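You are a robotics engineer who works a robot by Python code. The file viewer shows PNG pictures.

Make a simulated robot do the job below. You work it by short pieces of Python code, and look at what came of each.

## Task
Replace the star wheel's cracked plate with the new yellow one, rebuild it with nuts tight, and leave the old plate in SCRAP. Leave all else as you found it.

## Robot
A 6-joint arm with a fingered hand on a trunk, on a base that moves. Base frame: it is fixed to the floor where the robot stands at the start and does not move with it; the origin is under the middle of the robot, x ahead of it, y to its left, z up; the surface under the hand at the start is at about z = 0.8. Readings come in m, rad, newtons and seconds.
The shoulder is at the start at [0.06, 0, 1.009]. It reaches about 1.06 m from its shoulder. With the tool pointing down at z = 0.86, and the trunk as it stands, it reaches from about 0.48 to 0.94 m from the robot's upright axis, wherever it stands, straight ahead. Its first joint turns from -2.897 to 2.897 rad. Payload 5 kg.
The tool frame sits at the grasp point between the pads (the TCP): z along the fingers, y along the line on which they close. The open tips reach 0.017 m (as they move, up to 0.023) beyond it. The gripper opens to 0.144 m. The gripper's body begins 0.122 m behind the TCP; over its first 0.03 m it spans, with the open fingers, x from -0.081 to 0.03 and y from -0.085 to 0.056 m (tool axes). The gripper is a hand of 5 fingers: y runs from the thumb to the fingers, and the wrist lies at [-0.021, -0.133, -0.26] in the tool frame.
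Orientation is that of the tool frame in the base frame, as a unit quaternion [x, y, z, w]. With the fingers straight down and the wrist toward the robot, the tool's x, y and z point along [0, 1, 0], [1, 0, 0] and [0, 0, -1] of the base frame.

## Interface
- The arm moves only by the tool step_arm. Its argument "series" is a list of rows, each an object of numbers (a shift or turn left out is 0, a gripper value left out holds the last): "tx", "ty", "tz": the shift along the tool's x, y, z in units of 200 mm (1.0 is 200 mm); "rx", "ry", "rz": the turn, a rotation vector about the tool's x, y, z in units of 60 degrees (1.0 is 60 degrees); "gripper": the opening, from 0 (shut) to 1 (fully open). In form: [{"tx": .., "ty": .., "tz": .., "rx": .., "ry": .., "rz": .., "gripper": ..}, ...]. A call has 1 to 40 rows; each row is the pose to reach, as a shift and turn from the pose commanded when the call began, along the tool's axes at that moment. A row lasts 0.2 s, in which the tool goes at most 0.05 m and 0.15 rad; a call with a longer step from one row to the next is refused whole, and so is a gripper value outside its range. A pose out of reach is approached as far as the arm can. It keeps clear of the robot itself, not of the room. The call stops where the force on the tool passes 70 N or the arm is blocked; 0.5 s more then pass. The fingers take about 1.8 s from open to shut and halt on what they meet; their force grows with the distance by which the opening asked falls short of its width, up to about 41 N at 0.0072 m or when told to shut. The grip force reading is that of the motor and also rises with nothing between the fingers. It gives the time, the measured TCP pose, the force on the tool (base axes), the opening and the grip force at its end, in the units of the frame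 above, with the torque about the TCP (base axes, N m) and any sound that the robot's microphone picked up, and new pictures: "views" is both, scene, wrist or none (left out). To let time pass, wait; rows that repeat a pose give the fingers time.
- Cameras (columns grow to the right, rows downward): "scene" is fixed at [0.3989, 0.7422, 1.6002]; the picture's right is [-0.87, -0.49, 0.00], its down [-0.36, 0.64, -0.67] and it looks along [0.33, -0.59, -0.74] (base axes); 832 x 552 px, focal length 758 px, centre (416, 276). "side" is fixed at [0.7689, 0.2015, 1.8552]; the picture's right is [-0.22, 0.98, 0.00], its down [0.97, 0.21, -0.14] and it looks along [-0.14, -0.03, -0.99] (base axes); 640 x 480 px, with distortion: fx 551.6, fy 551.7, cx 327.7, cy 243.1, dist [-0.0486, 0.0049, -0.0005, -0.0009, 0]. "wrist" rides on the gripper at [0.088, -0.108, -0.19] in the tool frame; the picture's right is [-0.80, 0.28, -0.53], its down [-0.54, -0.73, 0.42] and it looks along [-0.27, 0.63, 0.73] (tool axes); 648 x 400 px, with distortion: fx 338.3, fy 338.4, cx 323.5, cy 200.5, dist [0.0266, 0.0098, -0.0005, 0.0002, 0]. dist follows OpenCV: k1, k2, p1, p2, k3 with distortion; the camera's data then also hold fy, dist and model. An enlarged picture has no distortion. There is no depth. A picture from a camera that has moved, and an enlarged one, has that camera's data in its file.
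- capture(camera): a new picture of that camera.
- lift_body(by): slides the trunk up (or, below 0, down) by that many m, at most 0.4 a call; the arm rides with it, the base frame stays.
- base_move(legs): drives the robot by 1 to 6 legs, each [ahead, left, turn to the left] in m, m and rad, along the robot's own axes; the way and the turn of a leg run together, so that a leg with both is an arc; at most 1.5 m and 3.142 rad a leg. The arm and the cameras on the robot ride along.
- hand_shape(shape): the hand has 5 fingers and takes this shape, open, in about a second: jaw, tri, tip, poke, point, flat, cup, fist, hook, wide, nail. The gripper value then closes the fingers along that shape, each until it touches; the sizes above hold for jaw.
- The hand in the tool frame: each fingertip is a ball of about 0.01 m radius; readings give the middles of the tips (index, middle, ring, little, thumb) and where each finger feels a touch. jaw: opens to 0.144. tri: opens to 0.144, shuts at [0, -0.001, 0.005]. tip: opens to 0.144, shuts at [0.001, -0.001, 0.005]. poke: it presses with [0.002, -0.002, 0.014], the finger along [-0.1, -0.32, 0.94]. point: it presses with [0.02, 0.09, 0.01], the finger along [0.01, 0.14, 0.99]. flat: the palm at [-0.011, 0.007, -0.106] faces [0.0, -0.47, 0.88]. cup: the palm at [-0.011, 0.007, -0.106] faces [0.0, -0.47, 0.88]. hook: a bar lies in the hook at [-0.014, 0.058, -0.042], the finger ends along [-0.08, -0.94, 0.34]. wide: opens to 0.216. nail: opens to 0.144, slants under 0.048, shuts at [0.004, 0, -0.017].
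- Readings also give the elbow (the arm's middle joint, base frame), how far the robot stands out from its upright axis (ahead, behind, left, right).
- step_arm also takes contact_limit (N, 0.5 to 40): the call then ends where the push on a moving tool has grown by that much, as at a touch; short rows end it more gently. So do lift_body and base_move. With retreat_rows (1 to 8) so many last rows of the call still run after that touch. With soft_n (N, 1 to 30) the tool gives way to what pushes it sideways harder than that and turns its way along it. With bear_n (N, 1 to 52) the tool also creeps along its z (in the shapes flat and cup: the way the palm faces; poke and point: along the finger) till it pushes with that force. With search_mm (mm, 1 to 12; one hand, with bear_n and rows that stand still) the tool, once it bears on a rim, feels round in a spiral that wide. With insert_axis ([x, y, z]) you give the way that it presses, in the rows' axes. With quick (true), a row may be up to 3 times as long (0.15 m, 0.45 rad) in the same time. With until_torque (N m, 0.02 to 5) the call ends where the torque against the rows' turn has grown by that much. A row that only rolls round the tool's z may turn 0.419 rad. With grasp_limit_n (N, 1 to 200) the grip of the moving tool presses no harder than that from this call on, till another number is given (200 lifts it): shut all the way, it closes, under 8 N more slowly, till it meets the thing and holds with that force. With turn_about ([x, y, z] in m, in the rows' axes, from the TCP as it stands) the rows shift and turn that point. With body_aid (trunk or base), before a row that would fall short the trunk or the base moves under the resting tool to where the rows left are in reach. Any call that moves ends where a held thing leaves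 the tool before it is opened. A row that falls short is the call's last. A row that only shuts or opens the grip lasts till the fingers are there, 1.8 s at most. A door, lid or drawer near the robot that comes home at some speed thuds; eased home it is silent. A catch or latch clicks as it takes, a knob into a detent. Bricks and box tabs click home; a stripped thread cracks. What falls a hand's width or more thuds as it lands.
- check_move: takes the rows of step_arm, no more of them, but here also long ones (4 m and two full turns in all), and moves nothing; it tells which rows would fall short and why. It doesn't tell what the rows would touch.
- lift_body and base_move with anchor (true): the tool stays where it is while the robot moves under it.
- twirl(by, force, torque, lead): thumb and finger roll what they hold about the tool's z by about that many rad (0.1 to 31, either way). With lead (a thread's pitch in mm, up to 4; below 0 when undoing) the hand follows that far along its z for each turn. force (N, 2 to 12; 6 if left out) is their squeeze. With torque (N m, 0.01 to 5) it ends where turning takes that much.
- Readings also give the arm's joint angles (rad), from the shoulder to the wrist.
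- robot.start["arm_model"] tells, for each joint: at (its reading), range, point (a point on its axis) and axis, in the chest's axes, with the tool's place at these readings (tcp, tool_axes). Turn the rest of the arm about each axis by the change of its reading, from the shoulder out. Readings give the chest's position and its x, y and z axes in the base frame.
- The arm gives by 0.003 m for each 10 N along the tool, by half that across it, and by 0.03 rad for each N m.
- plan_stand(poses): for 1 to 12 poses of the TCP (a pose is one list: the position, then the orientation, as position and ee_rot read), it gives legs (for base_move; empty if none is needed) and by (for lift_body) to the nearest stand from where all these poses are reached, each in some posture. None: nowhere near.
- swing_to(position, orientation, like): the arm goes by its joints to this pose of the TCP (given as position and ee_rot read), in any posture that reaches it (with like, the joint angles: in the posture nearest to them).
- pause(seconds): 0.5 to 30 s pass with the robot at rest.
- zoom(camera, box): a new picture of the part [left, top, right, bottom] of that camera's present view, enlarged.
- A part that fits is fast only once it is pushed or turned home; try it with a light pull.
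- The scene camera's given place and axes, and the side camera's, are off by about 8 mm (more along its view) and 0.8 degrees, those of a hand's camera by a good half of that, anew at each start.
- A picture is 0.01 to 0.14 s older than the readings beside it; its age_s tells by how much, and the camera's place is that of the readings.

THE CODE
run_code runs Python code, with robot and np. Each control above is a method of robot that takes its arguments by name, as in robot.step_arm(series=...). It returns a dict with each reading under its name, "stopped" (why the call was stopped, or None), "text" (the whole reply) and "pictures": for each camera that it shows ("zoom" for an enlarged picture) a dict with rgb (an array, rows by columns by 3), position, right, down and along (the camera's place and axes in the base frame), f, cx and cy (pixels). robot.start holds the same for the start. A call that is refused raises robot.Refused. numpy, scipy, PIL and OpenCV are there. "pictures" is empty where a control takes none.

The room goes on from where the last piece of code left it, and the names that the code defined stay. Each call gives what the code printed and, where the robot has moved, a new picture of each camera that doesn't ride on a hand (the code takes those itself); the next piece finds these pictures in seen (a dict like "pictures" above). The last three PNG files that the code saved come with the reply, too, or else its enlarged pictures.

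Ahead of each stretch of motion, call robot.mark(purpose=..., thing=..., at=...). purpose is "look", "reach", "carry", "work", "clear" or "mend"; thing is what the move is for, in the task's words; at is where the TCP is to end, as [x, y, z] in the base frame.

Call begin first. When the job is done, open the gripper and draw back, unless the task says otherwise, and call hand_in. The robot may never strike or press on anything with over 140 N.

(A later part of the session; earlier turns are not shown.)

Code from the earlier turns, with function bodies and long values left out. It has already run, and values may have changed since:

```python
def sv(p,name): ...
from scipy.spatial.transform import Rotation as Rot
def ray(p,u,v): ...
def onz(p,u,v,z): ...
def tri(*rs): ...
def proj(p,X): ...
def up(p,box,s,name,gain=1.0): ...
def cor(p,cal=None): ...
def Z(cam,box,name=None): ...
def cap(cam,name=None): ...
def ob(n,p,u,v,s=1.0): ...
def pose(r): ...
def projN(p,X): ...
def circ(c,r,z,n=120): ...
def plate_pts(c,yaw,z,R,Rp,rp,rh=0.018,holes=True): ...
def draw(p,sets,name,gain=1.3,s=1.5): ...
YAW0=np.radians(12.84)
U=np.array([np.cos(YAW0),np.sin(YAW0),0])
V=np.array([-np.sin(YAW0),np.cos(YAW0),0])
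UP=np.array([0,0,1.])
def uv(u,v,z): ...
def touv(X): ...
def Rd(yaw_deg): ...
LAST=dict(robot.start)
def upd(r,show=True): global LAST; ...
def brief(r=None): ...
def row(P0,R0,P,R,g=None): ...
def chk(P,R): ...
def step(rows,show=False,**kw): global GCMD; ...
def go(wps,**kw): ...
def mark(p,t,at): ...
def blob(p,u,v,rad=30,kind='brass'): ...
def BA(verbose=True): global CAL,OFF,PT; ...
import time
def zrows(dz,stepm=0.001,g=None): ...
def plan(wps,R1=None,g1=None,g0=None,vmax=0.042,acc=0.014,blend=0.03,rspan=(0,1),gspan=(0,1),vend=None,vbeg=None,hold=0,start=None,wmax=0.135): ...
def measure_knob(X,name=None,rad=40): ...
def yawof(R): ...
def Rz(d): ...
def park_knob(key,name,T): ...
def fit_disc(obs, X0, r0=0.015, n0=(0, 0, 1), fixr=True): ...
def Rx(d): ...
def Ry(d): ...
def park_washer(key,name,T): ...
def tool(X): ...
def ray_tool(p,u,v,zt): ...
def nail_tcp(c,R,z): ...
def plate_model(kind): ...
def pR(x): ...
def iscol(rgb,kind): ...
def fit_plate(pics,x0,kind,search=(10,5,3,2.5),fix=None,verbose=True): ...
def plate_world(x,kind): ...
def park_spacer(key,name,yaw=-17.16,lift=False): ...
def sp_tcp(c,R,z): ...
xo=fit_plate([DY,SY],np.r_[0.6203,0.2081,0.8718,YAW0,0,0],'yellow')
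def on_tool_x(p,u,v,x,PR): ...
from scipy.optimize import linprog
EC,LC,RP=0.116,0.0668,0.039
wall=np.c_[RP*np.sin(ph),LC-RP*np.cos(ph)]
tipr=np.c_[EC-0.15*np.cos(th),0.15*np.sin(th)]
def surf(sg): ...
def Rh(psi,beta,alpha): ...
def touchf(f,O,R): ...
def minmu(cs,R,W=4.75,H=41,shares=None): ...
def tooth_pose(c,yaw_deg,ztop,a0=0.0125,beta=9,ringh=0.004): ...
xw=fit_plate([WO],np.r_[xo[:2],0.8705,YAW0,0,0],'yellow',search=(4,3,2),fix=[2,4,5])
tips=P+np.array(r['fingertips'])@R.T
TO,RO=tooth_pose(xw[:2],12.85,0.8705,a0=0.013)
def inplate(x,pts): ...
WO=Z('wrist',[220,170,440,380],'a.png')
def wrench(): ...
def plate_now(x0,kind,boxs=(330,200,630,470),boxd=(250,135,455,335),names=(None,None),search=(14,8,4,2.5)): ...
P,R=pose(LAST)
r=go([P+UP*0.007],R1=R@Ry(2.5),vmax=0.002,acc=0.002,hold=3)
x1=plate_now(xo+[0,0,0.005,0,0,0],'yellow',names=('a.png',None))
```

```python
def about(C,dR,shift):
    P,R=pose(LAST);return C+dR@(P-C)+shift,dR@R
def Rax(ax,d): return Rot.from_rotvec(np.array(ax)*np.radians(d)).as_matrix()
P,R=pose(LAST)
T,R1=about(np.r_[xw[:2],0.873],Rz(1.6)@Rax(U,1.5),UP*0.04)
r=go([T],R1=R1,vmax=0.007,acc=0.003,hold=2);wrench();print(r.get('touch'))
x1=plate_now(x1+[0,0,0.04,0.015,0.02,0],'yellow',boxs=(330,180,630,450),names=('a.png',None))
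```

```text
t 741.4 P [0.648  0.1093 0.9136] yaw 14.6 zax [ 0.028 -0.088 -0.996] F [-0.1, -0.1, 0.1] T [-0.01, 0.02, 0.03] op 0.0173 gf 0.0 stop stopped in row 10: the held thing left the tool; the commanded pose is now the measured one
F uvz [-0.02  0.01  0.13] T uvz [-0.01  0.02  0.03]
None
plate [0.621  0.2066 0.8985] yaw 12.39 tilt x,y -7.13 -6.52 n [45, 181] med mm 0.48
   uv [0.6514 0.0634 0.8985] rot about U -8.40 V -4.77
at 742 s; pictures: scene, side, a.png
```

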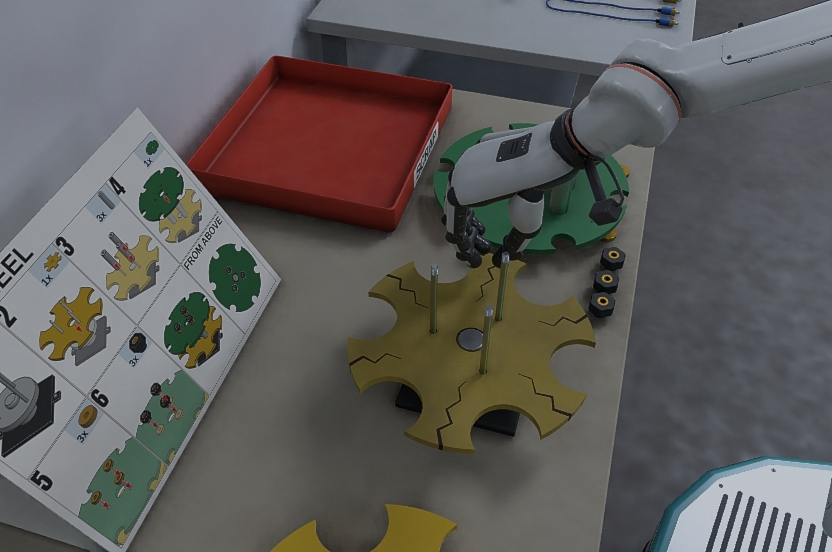

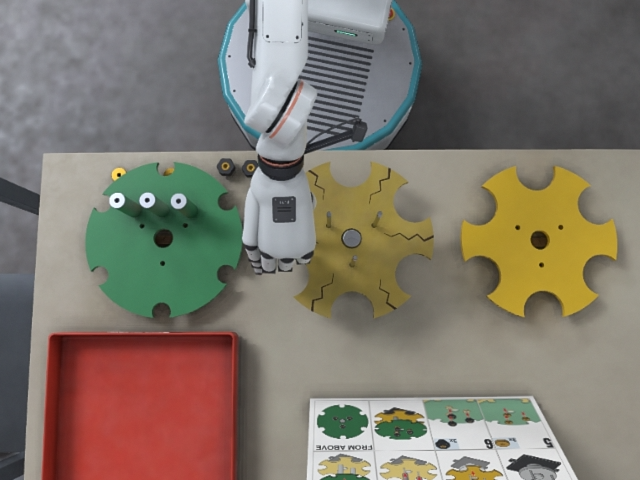

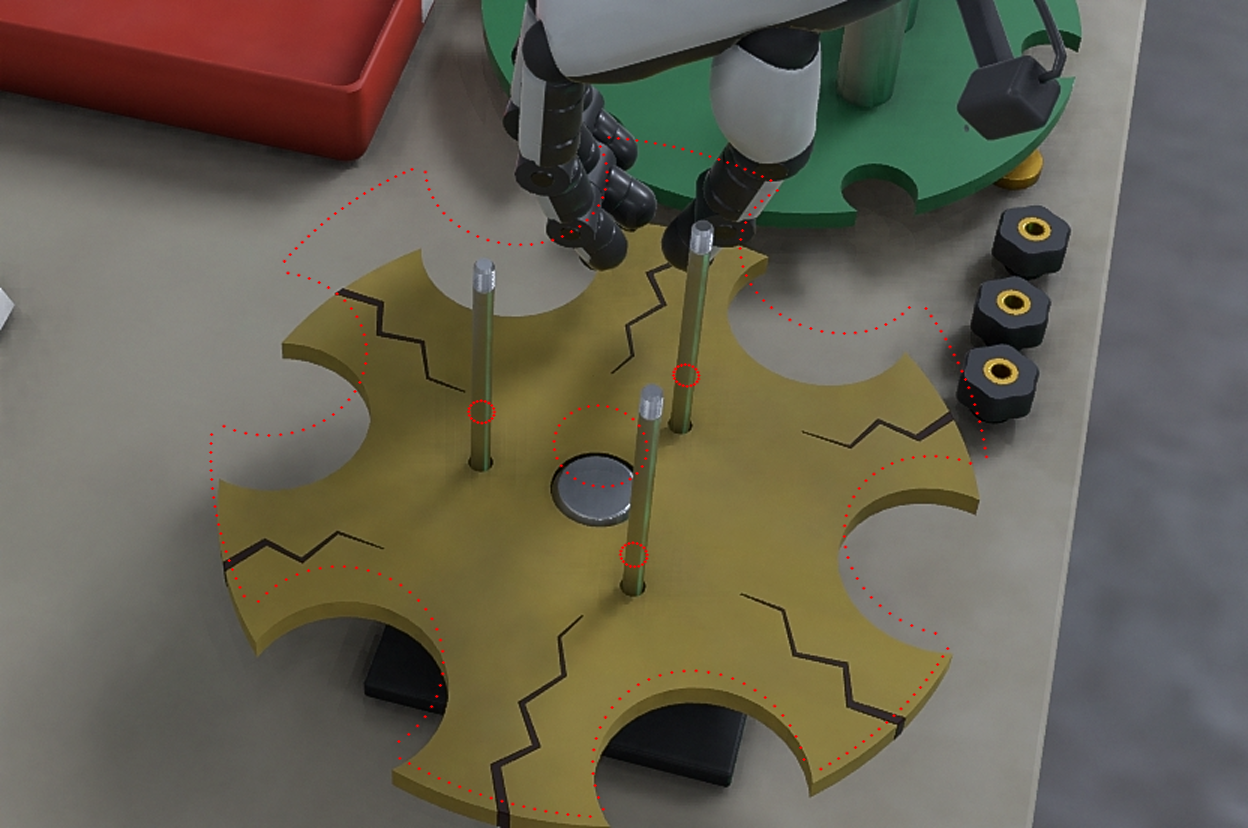

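```python
SF={sg:(lambda w:np.vstack([np.c_[w,np.full(len(w),d)] for d in np.linspace(0,0.01,21)]))(np.vstack([wall*[1,sg],tipr])) for sg in (1,-1)}
FING={'i':(0.0075,0.0057,1,0.0082),'m':(-0.0155,0.0055,1,0.0078),'r':(-0.039,0.0002,1,0.0080),'t':(-0.0005,0.0043,-1,0.0082)}
def touchf(f,O,R):
    x,z,sg,r=FING[f];S=(SF[sg]-O)@R;m=(np.abs(S[:,0]-x)<r);S=S[m];W_=SF[sg][m]
    if not len(S): return None
    def dist(y):
        sl=np.radians(np.clip(27+(0.038-y)*600,5,45));ax=np.array([0,sg*np.sin(sl),-np.cos(sl)])
        c=np.array([x,sg*y,z]);t=np.clip((S-c)@ax,0,0.022);D=S-(c+t[:,None]*ax);n=np.linalg.norm(D,axis=1);j=n.argmin();return n[j],j,D[j]
    y=0.06
    if dist(y)[0]<r: return None
    for _ in range(40):
        n,j,D=dist(y)
        if n-r<3e-5: return y,W_[j],R@(D/n)
        y-=max(n-r,3e-5)
        if y<0.015: return None
def loadfac(cs,R,mu=0.55,H=41,xmax=12):
    com=np.array([EC,0,0.005]);n=len(cs);A=[];b=[];Ae=np.zeros((6,3*n+1));nf=n-1
    for i,(f,(y,p,nn)) in enumerate(cs.items()):
        t1=np.cross(nn,[0.3,0.2,0.9]);t1/=np.linalg.norm(t1);t2=np.cross(nn,t1)
        def rw(v): q=np.zeros(3*n+1);q[3*i:3*i+3]=v;return q
        for a in np.linspace(0,2*np.pi,16,endpoint=False): A.append(rw(np.cos(a)*t1+np.sin(a)*t2-mu*nn));b.append(0)
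        if f=='t': A+=[rw(R[:,1]),rw(-R[:,1])];b+=[H*1.1,-H*0.9]
        else: A+=[rw(-R[:,1]),rw(R[:,1]),rw(R[:,0]),rw(-R[:,0])];b+=[H/nf*1.15,-H/nf*0.85,xmax,xmax]
        Ae[:3,3*i:3*i+3]=np.eye(3);r=p-com;Ae[3:,3*i:3*i+3]=[[0,-r[2],r[1]],[r[2],0,-r[0]],[-r[1],r[0],0]]
    Ae[2,-1]=4.75;c=np.zeros(3*n+1);c[-1]=-1
    s=linprog(c,A_ub=A,b_ub=b,A_eq=Ae,b_eq=np.zeros(6),bounds=(None,None))
    return (s.x[-1],s.x[:-1].reshape(-1,3)) if s.status==0 else (-1,None)
def evalg(a0,beta,psi,alpha,ringh,mu=0.55,full=False):
    R=Rh(psi,beta,alpha);O=np.array([a0,0,-ringh-(R@np.array([-0.039,0.042,0.0002]))[2]])
    cs={f:touchf(f,O,R) for f in 'timr'}
    if any(v is None for v in cs.values()): return -1
    lf,F=loadfac(cs,R,mu)
    if full:
        for i,f in enumerate(cs): print(f,round(cs[f][0],4),(cs[f][1]*1000).round(1),cs[f][2].round(2),None if F is None else F[i].round(1))
    return lf
for mu in (0.4,0.5,0.6,0.8,1.0): print('last grip mu',mu,round(evalg(0.014,9,0.4,0,0.0044,mu),2))
evalg(0.014,9,0.4,0,0.0044,0.55,True)
res=[];t0=time.time()
for beta in (9,13):
  for psi in (-5,0,5,10):
    for a0 in (0.010,0.013,0.016,0.019):
      for alpha in (-4,0,4):
        for ringh in (-0.002,0.0005,0.0025,0.0045):
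            res.append((round(evalg(a0,beta,psi,alpha,ringh),2),a0,beta,psi,alpha,ringh))
res.sort(reverse=True)
for r_ in res[:25]: print(r_)
print([r_ for r_ in res if r_[2]==9][:5],time.time()-t0)
evalg(*res[0][1:],0.55,True)
```

```text
last grip mu 0.4 -1
last grip mu 0.5 -1
last grip mu 0.6 -1
last grip mu 0.8 2.05
last grip mu 1.0 2.57
t 0.0389 [ 16.4 -31.4   5.5] [ 0.4   0.91 -0.02] None
i 0.0435 [25.4 37.2  8.5] [ 0.63 -0.78  0.02] None
m 0.0358 [-3.  27.9  4.5] [-0.08 -1.   -0.  ] None
r 0.0457 [-27.8  39.5   0. ] [-0.37 -0.75  0.55] None
(np.float64(2.1), 0.01, 13, -5, 4, 0.0025)
(np.float64(2.07), 0.01, 13, -5, 0, 0.0045)
(np.float64(2.01), 0.01, 13, -5, 0, 0.0025)
(np.float64(1.96), 0.013, 13, -5, 4, 0.0045)
(np.float64(1.96), 0.01, 13, -5, -4, 0.0045)
(np.float64(1.94), 0.013, 13, -5, 4, 0.0025)
(np.float64(1.93), 0.01, 13, 0, -4, 0.0045)
(np.float64(1.92), 0.01, 13, -5, -4, 0.0025)
(np.float64(1.91), 0.013, 13, -5, 4, 0.0005)
(np.float64(1.85), 0.013, 13, -5, 0, 0.0045)
(np.float64(1.81), 0.01, 13, -5, 4, 0.0045)
(np.float64(1.79), 0.013, 9, -5, 4, 0.0005)
(np.float64(1.77), 0.01, 13, -5, 4, 0.0005)
(np.float64(1.77), 0.01, 9, -5, 4, 0.0005)
(np.float64(1.74), 0.01, 13, 0, 0, 0.0025)
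(np.float64(1.73), 0.013, 9, -5, 4, -0.002)
(np.float64(1.73), 0.01, 13, -5, 0, 0.0005)
(np.float64(1.7), 0.01, 9, -5, 0, 0.0005)
(np.float64(1.66), 0.013, 9, -5, 0, 0.0005)
(np.float64(1.66), 0.01, 9, -5, -4, 0.0045)
(np.float64(1.63), 0.013, 9, -5, 4, 0.0025)
(np.float64(1.63), 0.013, 9, -5, 0, 0.0025)
(np.float64(1.63), 0.01, 9, -5, 4, -0.002)
(np.float64(1.62), 0.01, 9, -5, -4, 0.0025)
(np.float64(1.61), 0.013, 13, -5, 4, -0.002)
[(np.float64(1.79), 0.013, 9, -5, 4, 0.0005), (np.float64(1.77), 0.01, 9, -5, 4, 0.0005), (np.float64(1.73), 0.013, 9, -5, 4, -0.002), (np.float64(1.7), 0.01, 9, -5, 0, 0.0005), (np.float64(1.66), 0.013, 9, -5, 0, 0.0005)] 2.5692310333251953
t 0.0366 [  7.6 -28.5   5. ] [0.2  0.98 0.02] [-8.5 46.2 -3.4]
i 0.043 [24.3 36.3 10. ] [ 0.6  -0.77 -0.24] [ 15.6 -15.5 -20. ]
m 0.035 [-5.  28.1  7.5] [-0.15 -0.99  0.01] [  2.3 -14.2  -6. ]
r 0.0434 [-27.8  39.5   0. ] [-0.38 -0.88  0.3 ] [ -9.5 -16.4  19.5]
at 742 s; pictures: none, as the robot has not moved
```

```python
def needmu(a0,beta,psi,alpha,ringh,LF=1.25):
    R=Rh(psi,beta,alpha);O=np.array([a0,0,-ringh-(R@np.array([-0.039,0.042,0.0002]))[2]])
    cs={f:touchf(f,O,R) for f in 'timr'}
    if any(v is None for v in cs.values()): return 2
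    lo,hi=0.1,1.4
    for _ in range(7):
        mu=(lo+hi)/2
        if loadfac(cs,R,mu)[0]>=LF: hi=mu
        else: lo=mu
    return hi
print('last',needmu(0.014,9,0.4,0,0.0044))
G={};t0=time.time()
A0=[0.002,0.004,0.006,0.008,0.010,0.012,0.014];RH=[-0.001,0.001,0.003,0.005]
for beta in (9,13):
  for psi in (-16,-12,-8,-4):
    for alpha in (-3,3):
      M=np.array([[needmu(a0,beta,psi,alpha,rh) for a0 in A0] for rh in RH]);G[beta,psi,alpha]=M
      print(beta,psi,alpha);print(M.round(2))
print(time.time()-t0)
```

```text
last 0.69921875
9 -16 -3
[[0.95 2.   2.   2.   2.   2.   2.  ]
 [0.83 2.   2.   2.   2.   2.   2.  ]
 [0.7  0.92 2.   2.   2.   2.   2.  ]
 [0.7  0.8  2.   2.   2.   2.   2.  ]]
9 -16 3
[[0.65 0.98 2.   2.   2.   2.   2.  ]
 [0.55 0.88 2.   2.   2.   2.   2.  ]
 [0.59 0.77 2.   2.   2.   2.   2.  ]
 [0.62 0.79 2.   2.   2.   2.   2.  ]]
9 -12 -3
[[0.65 0.6  0.74 2.   2.   2.   2.  ]
 [0.57 0.54 0.68 0.87 2.   2.   2.  ]
 [0.55 0.5  0.5  0.77 2.   2.   2.  ]
 [0.51 0.5  0.51 0.7  2.   2.   2.  ]]
9 -12 3
[[0.57 0.52 0.52 0.73 2.   2.   2.  ]
 [0.51 0.45 0.46 0.67 2.   2.   2.  ]
 [0.64 0.56 0.56 0.53 2.   2.   2.  ]
 [0.65 0.59 0.58 0.55 2.   2.   2.  ]]
9 -8 -3
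[[0.66 0.6  0.53 0.5  0.52 0.81 2.  ]
 [0.6  0.51 0.45 0.44 0.42 0.71 2.  ]
 [0.66 0.53 0.46 0.45 0.46 0.62 2.  ]
 [0.62 0.49 0.45 0.45 0.48 0.61 2.  ]]
9 -8 3
[[0.6  0.53 0.48 0.46 0.41 0.51 2.  ]
 [0.64 0.52 0.44 0.39 0.38 0.46 2.  ]
 [0.69 0.61 0.6  0.55 0.52 0.5  2.  ]
 [0.68 0.62 0.62 0.57 0.54 0.53 0.9 ]]
9 -4 -3
[[0.64 0.62 0.57 0.53 0.53 0.54 0.57]
 [0.61 0.58 0.5  0.41 0.41 0.47 0.46]
 [0.73 0.67 0.58 0.46 0.41 0.4  0.47]
 [0.69 0.63 0.56 0.46 0.42 0.41 0.48]]
9 -4 3
[[0.59 0.58 0.53 0.48 0.42 0.46 0.53]
 [0.74 0.66 0.57 0.47 0.39 0.44 0.52]
 [0.83 0.76 0.67 0.56 0.56 0.51 0.52]
 [0.83 0.73 0.68 0.58 0.58 0.53 0.52]]
13 -16 -3
[[2.   2.   2.   2.   2.   2.   2.  ]
 [0.99 2.   2.   2.   2.   2.   2.  ]
 [0.81 2.   2.   2.   2.   2.   2.  ]
 [0.79 2.   2.   2.   2.   2.   2.  ]]
13 -16 3
[[0.9  2.   2.   2.   2.   2.   2.  ]
 [0.79 2.   2.   2.   2.   2.   2.  ]
 [0.68 2.   2.   2.   2.   2.   2.  ]
 [0.5  0.91 2.   2.   2.   2.   2.  ]]
13 -12 -3
[[0.69 0.84 0.94 2.   2.   2.   2.  ]
 [0.63 0.71 0.75 2.   2.   2.   2.  ]
 [0.54 0.57 0.72 2.   2.   2.   2.  ]
 [0.4  0.41 0.66 2.   2.   2.   2.  ]]
13 -12 3
[[0.63 0.56 0.73 2.   2.   2.   2.  ]
 [0.53 0.47 0.46 2.   2.   2.   2.  ]
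 [0.42 0.39 0.41 0.83 2.   2.   2.  ]
 [0.48 0.41 0.45 0.74 2.   2.   2.  ]]
13 -8 -3
[[0.71 0.65 0.58 0.67 0.79 2.   2.  ]
 [0.59 0.51 0.49 0.49 0.66 2.   2.  ]
 [0.48 0.4  0.36 0.4  0.59 2.   2.  ]
 [0.49 0.39 0.34 0.36 0.58 0.8  2.  ]]
13 -8 3
[[0.64 0.61 0.55 0.47 0.45 2.   2.  ]
 [0.53 0.48 0.41 0.37 0.39 0.76 2.  ]
 [0.44 0.37 0.32 0.33 0.37 0.73 2.  ]
 [0.62 0.5  0.44 0.38 0.39 0.64 2.  ]]
13 -4 -3
[[0.69 0.68 0.64 0.58 0.55 0.53 0.7 ]
 [0.57 0.55 0.52 0.52 0.51 0.5  0.61]
 [0.47 0.44 0.4  0.38 0.41 0.47 0.53]
 [0.57 0.53 0.42 0.35 0.32 0.34 0.51]]
13 -4 3
[[0.66 0.64 0.63 0.57 0.51 0.49 0.54]
 [0.55 0.51 0.47 0.4  0.39 0.47 0.53]
 [0.56 0.49 0.39 0.32 0.37 0.46 0.53]
 [0.78 0.63 0.57 0.5  0.41 0.46 0.53]]
9.884128332138062
at 742 s; pictures: none, as the robot has not moved
```

```python
def tooth_pose(c,yaw_deg,ztop,a0=0.007,beta=12.5,psi=-7,alpha=1,ringh=0.003):
    R0_=Rd(yaw_deg);R=R0_@Rh(psi,beta,alpha)
    X=np.array([c[0],c[1],0])+R0_[:,0]*(a0-EC)
    X[2]=ztop+ringh-(R@np.array([-0.039,0.042,0.0002]))[2]
    return X,R
print(needmu(0.007,12.5,-7,1,0.003));evalg(0.007,12.5,-7,1,0.003,0.55,True)
xo2=plate_now(xo,'yellow',search=(8,4,2.5))
TO,RO=tooth_pose(xo2[:2]+(xw[:2]-xo[:2]),np.degrees(xo2[3])-0.15,0.8705)
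mark('mend','cracked plate',TO)
r=go([np.r_[TO[:2],0.893]],R1=RO,vmax=0.004,acc=0.003,g1=0.64,g0=0.64,hold=2)
WO=cap('wrist')
xw=fit_plate([WO],np.r_[xw[:2],0.8705,xo2[3],0,0],'yellow',search=(4,3,2),fix=[2,4,5])
TO,RO=tooth_pose(xw[:2],np.degrees(xw[3]),0.8705)
r=go([TO],R1=RO,vmax=0.005,acc=0.004,contact_limit=5);print(r.get('touch'))
assert not r['stopped']
r=step([dict(gripper=0.0)]*4,grasp_limit_n=200);wrench()
print('a,l,depth mm',inplate(xw,r['touch']),inplate(xw,r['fingertips']))
SY=Z('scene',[420,210,570,330],'b.png')
```

```text
0.31328124999999996
t 0.0364 [  1.6 -27.8   8. ] [0.04 1.   0.  ] [-2.8 43.6 -4.7]
i 0.0426 [23.3 35.5 10. ] [ 0.6  -0.78 -0.18] [ 14.4 -17.2 -18.4]
m 0.0344 [-6.3 28.3  7. ] [-0.15 -0.99 -0.02] [ -2.9 -11.3  -6. ]
r 0.0423 [-27.8  39.5   0. ] [-0.25 -0.89  0.37] [ -8.7 -15.1  20. ]
plate [0.6203 0.2068 0.8717] yaw 12.54 tilt x,y 0.38 -0.02 n [288, 270] med mm 0.43
   uv [0.6507 0.0638 0.8717] rot about U 0.37 V -0.11
t 743.9 P [0.6466 0.1    0.8943] yaw 18.9 zax [ 0.057 -0.214 -0.975] F [0.6, -0.6, 0.3] T [0.02, -0.02, -0.04] op 0.0935 gf 0.1 stop None
plate [0.6224 0.208  0.8705] yaw 12.98 tilt x,y 0.00 -0.00 n [184] med mm 0.35
t 745.8 P [0.6461 0.1031 0.866 ] yaw 19.9 zax [ 0.055 -0.206 -0.977] F [0.5, -0.8, 2.2] T [0.04, -0.02, 0.0] op 0.0935 gf 0.0 stop None
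[[0.0179, 0.0607, -0.0098], None, None, None, None]
t 748.5 P [0.6457 0.1029 0.8655] yaw 20.2 zax [ 0.051 -0.212 -0.976] F [-0.1, -1.4, 0.0] T [-0.17, 0.08, 0.07] op 0.0536 gf 40.8 stop None
F uvz [ 0.11 -0.64  0.3 ] T uvz [-0.15  0.12  0.07]
a,l,depth mm [[23.3, 37.3, 8.7], [-3.4, 28.6, 7.0], [-25.7, 37.9, -0.6], None, [4.6, -32.4, 8.1]] [[19.6, 41.7, 12.2], [-4.2, 36.4, 8.4], [-24.0, 44.6, -2.6], [-39.4, 63.8, -22.1], [3.1, -39.8, 7.7]]
at 748 s; pictures: scene, side, b.png
```

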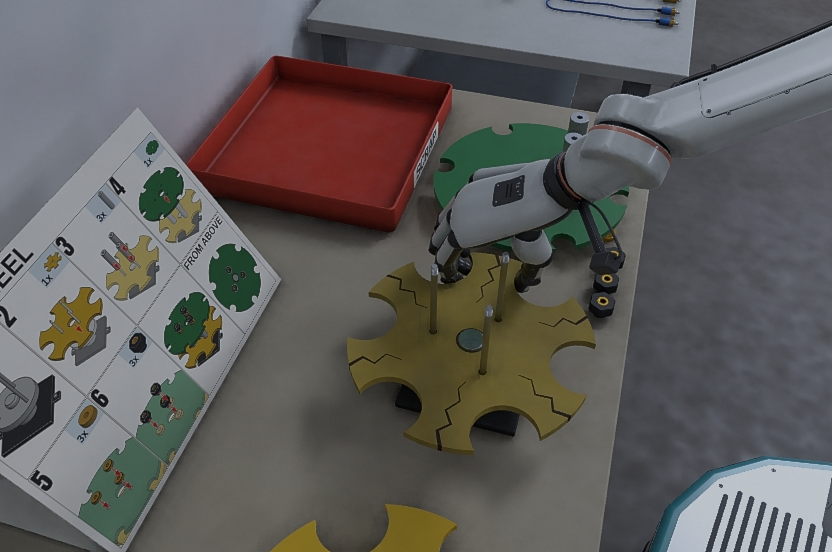

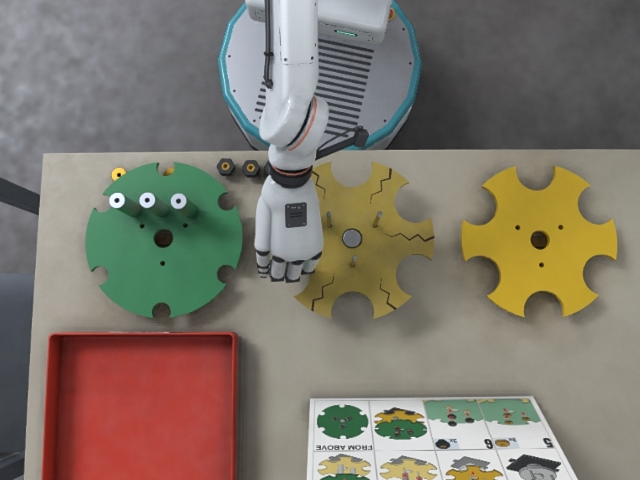

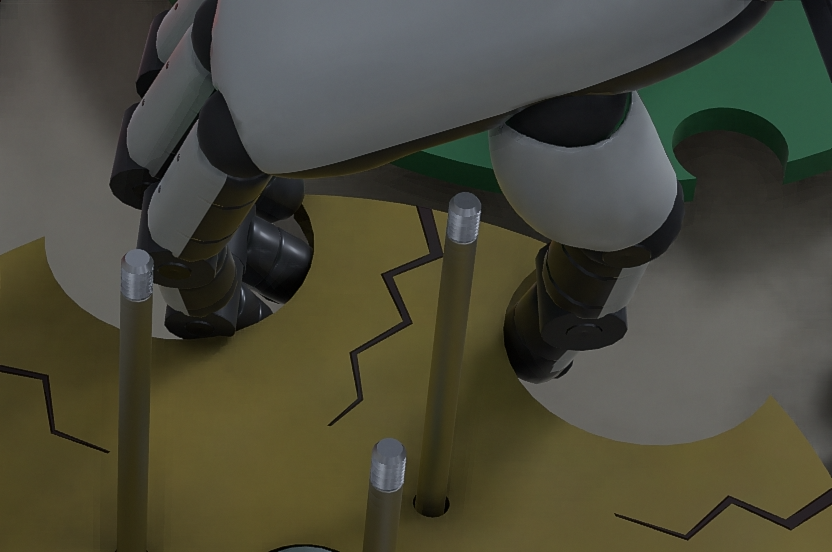

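```python
mark('carry','cracked plate',uv(0.915,-0.395,0.82))
P,R=pose(LAST)
r=go([P+UP*0.012],R1=Rax(U,3)@R,vmax=0.003,acc=0.002,hold=3);wrench();print(r.get('touch'),r['fingertips'])
x1=plate_now(xo2+[0,0,0.009,0,0,0],'yellow',names=('a.png',None))
```

```text
t 750.1 P [0.6449 0.1018 0.8762] yaw 20.2 zax [ 0.051 -0.164 -0.985] F [1.5, -1.6, -4.8] T [-0.35, -0.09, -0.03] op 0.0533 gf 40.9 stop None
F uvz [ 0.44 -0.34 -3.88] T uvz [-0.36 -0.01 -0.03]
[[0.011, 0.0392, 0.0036], [-0.0147, 0.027, 0.005], [-0.0381, 0.034, -0.0002], None, [0.0011, -0.0316, 0.0038]] [[0.0064, 0.0429, 0.0052], [-0.0156, 0.034, 0.0047], [-0.0387, 0.0409, -0.0003], [-0.0603, 0.0575, -0.0159], [0.0012, -0.0386, 0.0043]]
plate [0.62   0.2084 0.876 ] yaw 12.10 tilt x,y -2.73 -2.28 n [294, 273] med mm 0.42
   uv [0.6508 0.0654 0.876 ] rot about U -3.17 V -1.62
at 750 s; pictures: scene, side, a.png
```

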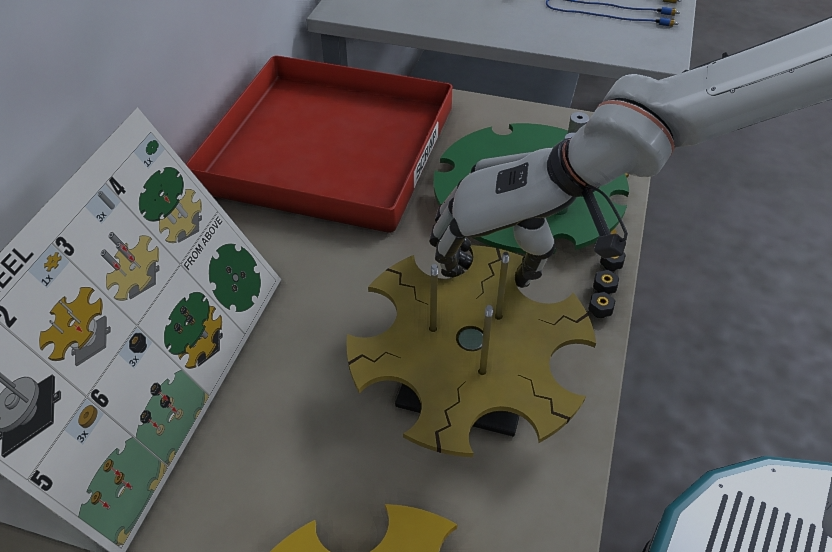

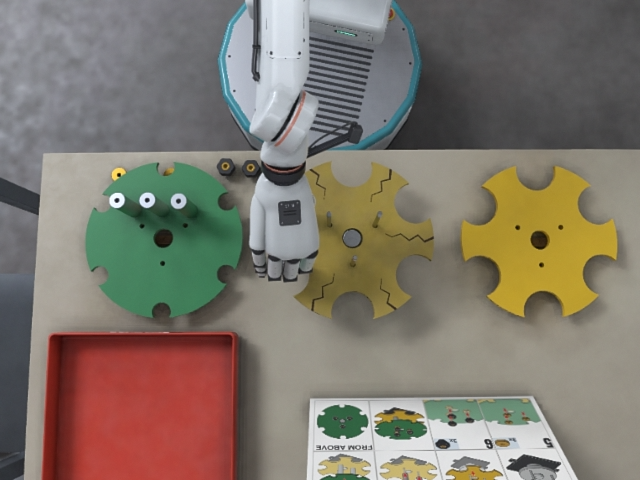

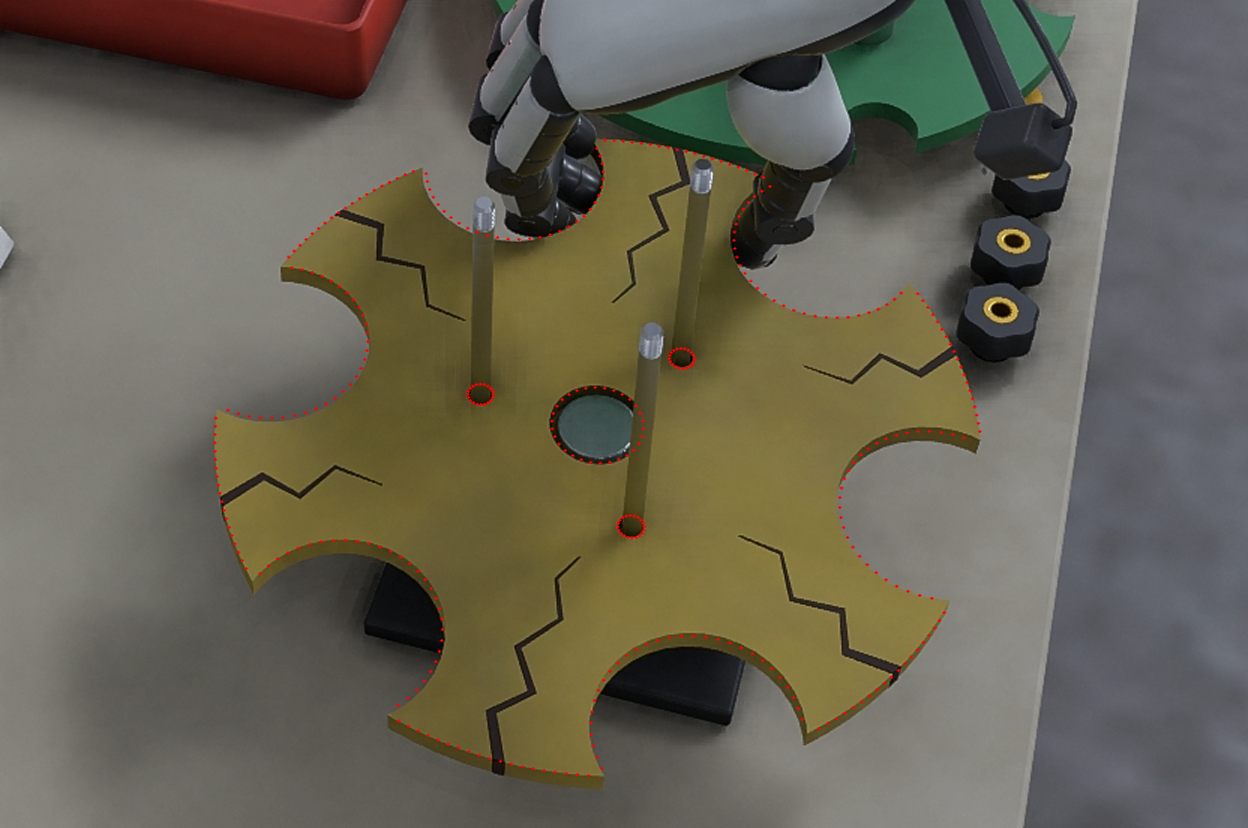

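```python
for i in range(3):
    r=upd(robot.pause(seconds=1.0),False);brief();wrench();print(r['touch'])
x2=plate_now(x1,'yellow',search=(6,4,2.5))
print(r['text'])
```

```text
t 751.1 P [0.6451 0.1017 0.8763] yaw 20.0 zax [ 0.045 -0.165 -0.985] F [2.1, -0.8, -4.2] T [-0.33, -0.07, -0.13] op 0.0533 gf 41.0 stop None
F uvz [ 0.83 -0.96 -3.54] T uvz [-0.34  0.01 -0.13]
[[0.0114, 0.0394, 0.0029], [-0.0147, 0.0285, 0.0057], [-0.0378, 0.0344, 0.0002], None, [0.0011, -0.0314, 0.0038]]
t 752.1 P [0.6452 0.1017 0.8762] yaw 20.0 zax [ 0.045 -0.165 -0.985] F [1.2, -1.1, -3.2] T [-0.32, -0.08, -0.17] op 0.0533 gf 40.6 stop None
F uvz [ 1.19 -0.56 -3.73] T uvz [-0.33 -0.01 -0.17]
[[0.0117, 0.0395, 0.0035], [-0.015, 0.0276, 0.0041], [-0.0373, 0.0344, -0.0005], None, [0.001, -0.0306, 0.004]]
t 753.1 P [0.6452 0.1018 0.8763] yaw 19.7 zax [ 0.045 -0.161 -0.986] F [2.7, -0.3, -4.1] T [-0.3, -0.05, -0.26] op 0.0533 gf 41.0 stop None
F uvz [ 1.45 -0.73 -3.34] T uvz [-0.3   0.02 -0.26]
[[0.012, 0.0396, 0.003], [-0.0158, 0.0287, 0.0046], [-0.038, 0.0351, 0.0006], None, [0.0002, -0.0314, 0.0037]]
plate [0.6192 0.2078 0.876 ] yaw 12.83 tilt x,y -2.95 -2.13 n [297, 273] med mm 0.44
   uv [0.6499 0.065  0.876 ] rot about U -3.35 V -1.42
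clock: 753.1
position: [0.6452, 0.1018, 0.8763]
ee_rot: [0.573, 0.815, -0.053, 0.065]
ft_force: [2.7, -0.3, -4.1]
mean force: [1.58, -0.39, -3.34]
wrist_torque: [-0.3, -0.05, -0.26]
opening: 0.0533
grip_force: 41.0
shape: jaw
fingertips: [[0.0064, 0.0429, 0.0052], [-0.0162, 0.0352, 0.0048], [-0.0388, 0.0415, 0.0005], [-0.0603, 0.0575, -0.0159], [0.0016, -0.0392, 0.004]]
touch: [[0.012, 0.0396, 0.003], [-0.0158, 0.0287, 0.0046], [-0.038, 0.0351, 0.0006], -, [0.0002, -0.0314, 0.0037]]
joint angles: [-0.171, 0.194, 0.0, 2.007, -0.188, 0.333, -0.223]
elbow: [0.1661, 0.0166, 1.3503]
trunk travel left (down, up): [-0.418, 0.172]
robot x, y, heading: [-0.0038, 0.0039, 0.002]
stands out: [0.741, 0.319, 0.319, 0.319]
chest position: [0.0013, 0.0007, 1.0098]
chest axes: [[1.0, 0.0, -0.0013], [0.0, 1.0, -0.0007], [0.0013, 0.0007, 1.0]]
at 753 s; pictures: scene, side, 314_zoom.png, 315_zoom.png
```

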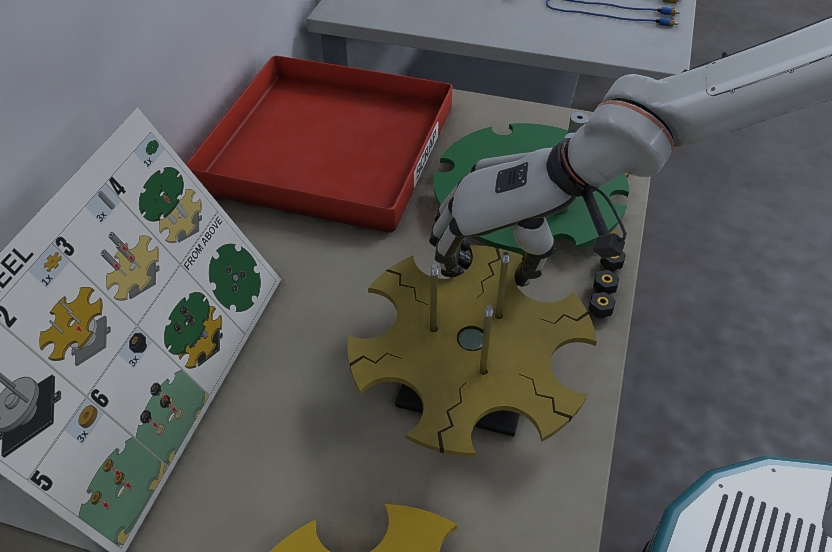

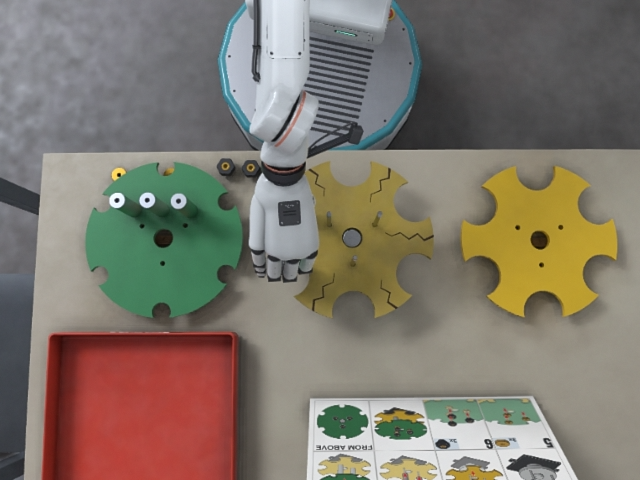

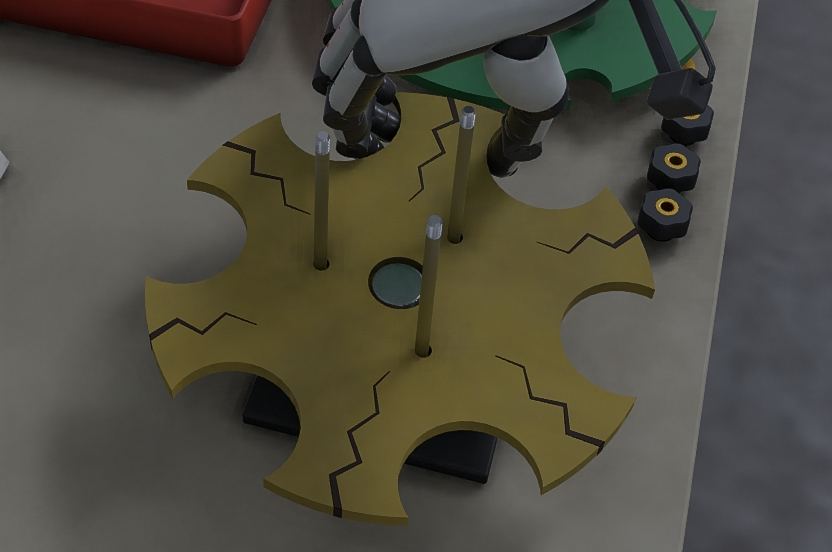

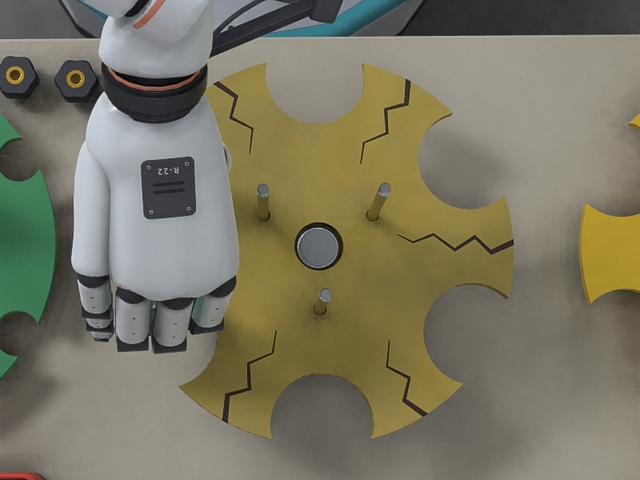

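```python
P,R=pose(LAST)
mark('mend','cracked plate',P-UP*0.009)
r=go([P-UP*0.009],vmax=0.004,acc=0.003)
r=step([dict(gripper=0.62)])
GAM=27
def hook_pose(c,yaw_deg,ztop,gam=GAM,ap=0.007,zp=-0.013):
    R0_=Rd(yaw_deg);R=R0_@Ry(gam)
    X=np.array([c[0],c[1],ztop-0.010])+R0_[:,0]*(ap-EC)-R@np.array([0,0,zp])
    return X,R
TH,RH_=hook_pose([0.6215,0.2083],12.84,0.8705);print(TH,touv(TH))
print(chk(TH,RH_)[:200]);print(chk(TH+UP*0.15,RH_)[:200])
P,R=pose(LAST)
r=go([P+UP*0.03,np.r_[TH[:2],0.925]],R1=RH_,blend=0.015,vmax=0.012,acc=0.005,rspan=(0.4,1.0))
r=upd(robot.hand_shape(shape='tip'),False);GCMD=1.0;brief();print(r['joint angles'])
r=go([np.r_[TH[:2],0.893]],R1=RH_,vmax=0.006,acc=0.004,g1=0.6,g0=0.6,hold=1);print(r['fingertips'])
xo3=plate_now(xo,'yellow',search=(8,4,2.5))
WO=cap('wrist')
xw=fit_plate([WO],np.r_[xw[:2],0.8705,xo3[3],0,0],'yellow',search=(4,3,2),fix=[2,4,5])
draw(WO,[plate_world(xw,'yellow')],'a.png',1.5,2)
SY=Z('scene',[420,170,620,330],'b.png')
```

```text
t 754.4 P [0.6455 0.1027 0.8683] yaw 19.6 zax [ 0.043 -0.154 -0.987] F [2.3, -1.0, -1.6] T [-0.06, 0.1, -0.34] op 0.053 gf 40.9 stop None
t 756.1 P [0.6465 0.1034 0.867 ] yaw 20.1 zax [ 0.047 -0.152 -0.987] F [-0.1, 0.9, 0.6] T [-0.01, 0.03, 0.01] op 0.0906 gf 0.0 stop None
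[0.64441142 0.1077799  0.84891692] [ 0.6522 -0.0381  0.8489]
every row is in reach
fingertips at the last pose, as now bent (base frame): [[0.695, 0.13, 0.848], [0.699, 0.108, 0.837], [0.706, 0.087, 0.831], [0.722, 0.061, 0.84], [0.589, 0.096, 0.846]]
every row is in reach
fingertips at the last pose, as now bent (base frame): [[0.695, 0.13, 0.998], [0.699, 0.109, 0.987], [0.706, 0.087, 0.981], [0.722, 0.062, 0.99], [0.589, 0.096, 0.996]]
t 758.4 P [0.6451 0.1081 0.9262] yaw 12.8 zax [-0.105  0.44  -0.892] F [0.2, -0.1, 0.2] T [-0.01, 0.01, 0.0] op 0.0902 gf 0.1 stop None
t 759.3 P [0.6452 0.1078 0.9266] yaw 12.8 zax [-0.104  0.437 -0.893] F [-0.5, -0.7, -0.5] T [0.01, 0.01, -0.01] op 0.1338 gf 0.0 stop None
[0.113, 0.241, 0.0, 1.911, 0.777, 0.81, -1.082]
t 761.5 P [0.6442 0.1076 0.8918] yaw 12.8 zax [-0.099  0.44  -0.892] F [0.0, 0.3, 0.2] T [-0.02, 0.02, 0.01] op 0.0849 gf 0.0 stop None
[[0.0001, 0.0523, 0.0058], [-0.0134, -0.0064, -0.067], [-0.0361, -0.0103, -0.0784], [-0.0514, -0.0117, -0.0876], [0.0, -0.0546, 0.0044]]
plate [0.6193 0.208  0.8717] yaw 13.38 tilt x,y 0.40 -0.09 n [311, 338] med mm 0.56
   uv [0.65   0.0652 0.8717] rot about U 0.37 V -0.17
plate [0.6199 0.2091 0.8705] yaw 13.20 tilt x,y 0.00 0.00 n [200] med mm 0.40
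at 761 s; pictures: scene, side, a.png, b.png
```

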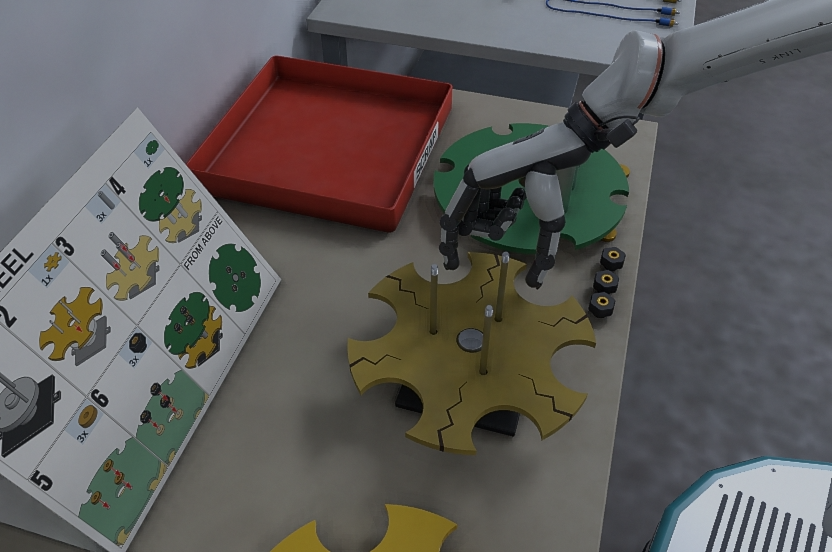

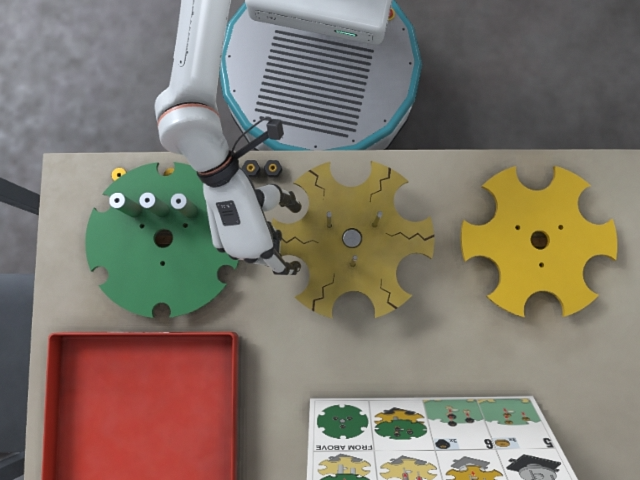

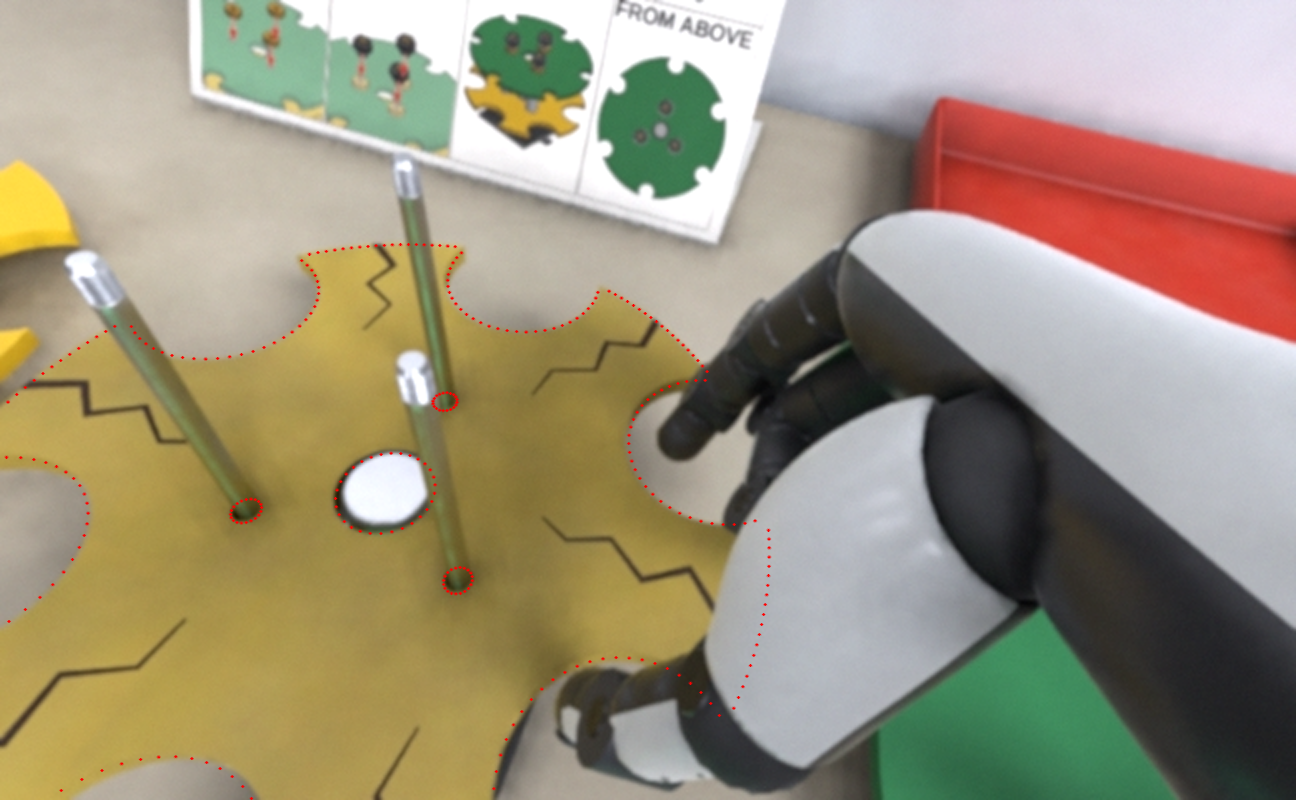

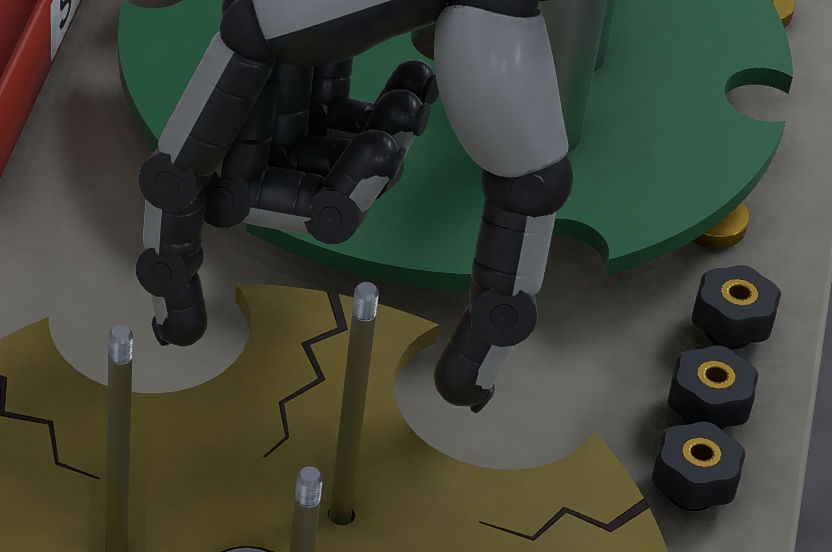

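```python
for n,u,v,x in [('mid PIP',226,202,-0.004),('mid DIP',332,216,-0.003),('idx DIP',160,272,0.012),('idx PIP',166,182,0.016),('th DIP',505,317,0.012)]:
    print(n,on_tool_x(SY,u,v,x,pose(LAST)))
cw=np.r_[0.6205,0.2087]
TH,RH_=hook_pose(cw,13.2,0.8705)
r=go([np.r_[TH[:2],0.856]],R1=RH_,vmax=0.005,acc=0.004,contact_limit=4);print(r.get('touch'))
if not r['stopped']:
    r=step(zrows(0.842-pose(LAST)[0][2],0.0012),contact_limit=3);print(r.get('touch'))
xw[:2]=cw
if r.get('touch'): print(inplate(xw,r['touch']))
print(inplate(xw,r['fingertips']))
SY=Z('scene',[430,215,580,330],'b.png')
```

```text
mid PIP [-0.004   0.0412 -0.045 ]
mid DIP [-0.003   0.0016 -0.0482]
idx DIP [ 0.012   0.0588 -0.0186]
idx PIP [ 0.016   0.0609 -0.0541]
th DIP [ 0.012  -0.0674 -0.0287]
t 763.6 P [0.6428 0.1086 0.856 ] yaw 13.3 zax [-0.103  0.446 -0.889] F [0.3, -1.2, 0.2] T [-0.01, -0.03, 0.05] op 0.0849 gf 0.0 stop None
None
t 765.8 P [0.6438 0.1089 0.8505] yaw 13.2 zax [-0.103  0.446 -0.889] F [0.0, 1.2, -0.9] T [0.01, -0.01, 0.0] op 0.085 gf 0.0 stop stopped in row 8: the force on the tool changed by as much as was asked; the commanded pose now lies on the row's line, as far along as the tool got
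None
[[16.2, 52.2, 25.0], [-27.6, -5.4, -33.5], [-54.5, -10.5, -33.2], [-72.3, -11.9, -34.4], [15.6, -54.7, 24.0]]
at 766 s; pictures: scene, side, b.png
```

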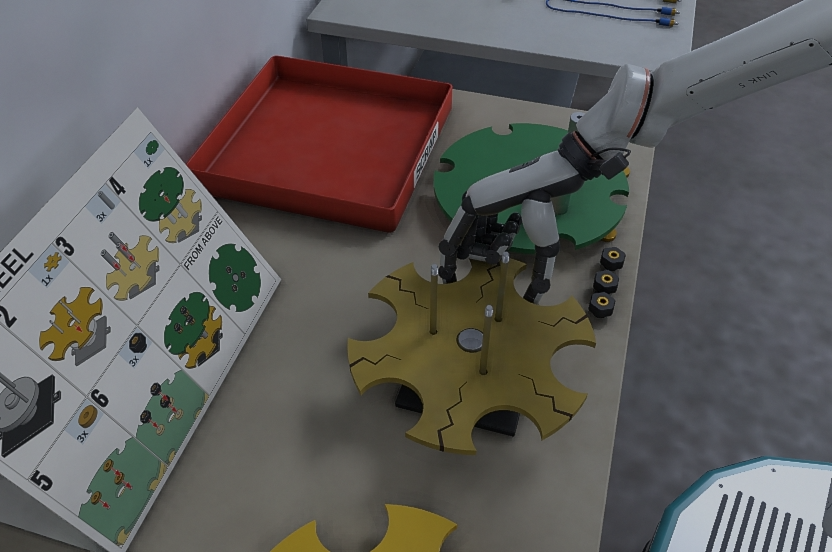

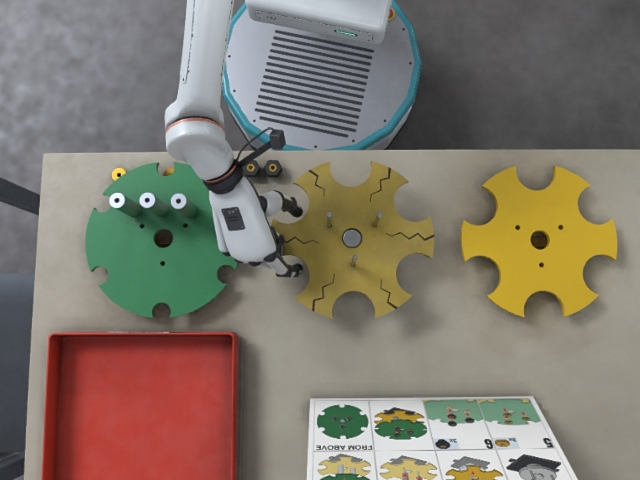

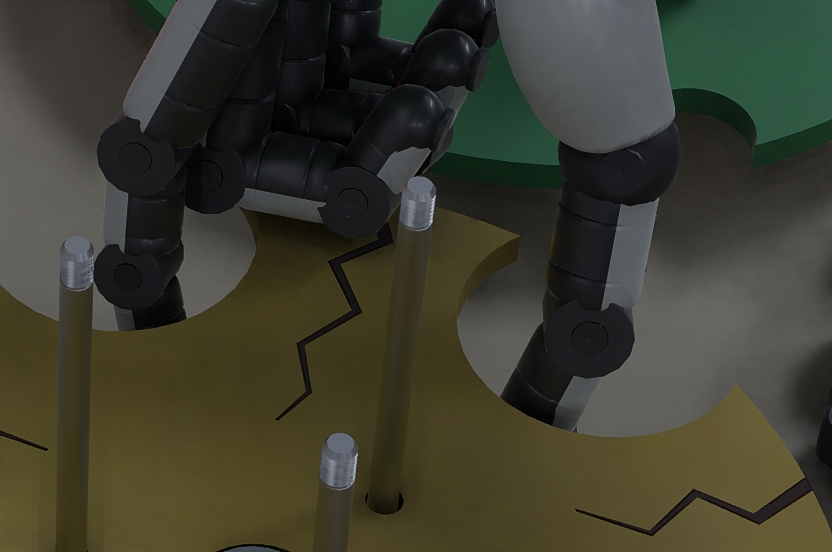

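```python
r=step([dict(gripper=0.0)]*4,grasp_limit_n=200);wrench();print(r['touch'],r['fingertips'])
print('a,l,depth mm',inplate(xw,r['touch']),inplate(xw,r['fingertips']))
SY=Z('scene',[430,215,580,330],'b.png')
x1=plate_now(xo3,'yellow',search=(8,4,2.5))
```

```text
t 768.5 P [0.6446 0.1064 0.8488] yaw 13.2 zax [-0.092  0.435 -0.896] F [2.7, -3.3, 0.7] T [-0.36, -0.41, -0.23] op 0.0412 gf 41.4 stop None
F uvz [ 0.54 -0.83  0.01] T uvz [-0.44 -0.32 -0.23]
[[0.004, 0.0301, -0.0135], [-0.0202, 0.036, -0.0352], None, None, [-0.0004, -0.0316, -0.025]] [[0.0023, 0.0235, 0.004], [-0.0132, -0.0024, -0.0758], [-0.0349, -0.0096, -0.0889], [-0.0523, -0.0089, -0.097], [0.0007, -0.0246, 0.0006]]
a,l,depth mm [[8.5, 30.1, 7.5], [-22.9, 35.9, -1.2], None, None, [-0.6, -31.7, -0.2]] [[14.7, 23.6, 24.0], [-34.6, -2.9, -40.3], [-59.9, -10.2, -42.3], [-79.1, -9.5, -41.8], [11.8, -24.5, 22.2]]
plate [0.62   0.2081 0.8785] yaw 12.64 tilt x,y -2.37 7.31 n [216, 331] med mm 0.43
   uv [0.6507 0.0652 0.8785] rot about U -0.69 V 7.66
at 768 s; pictures: scene, side, b.png
```

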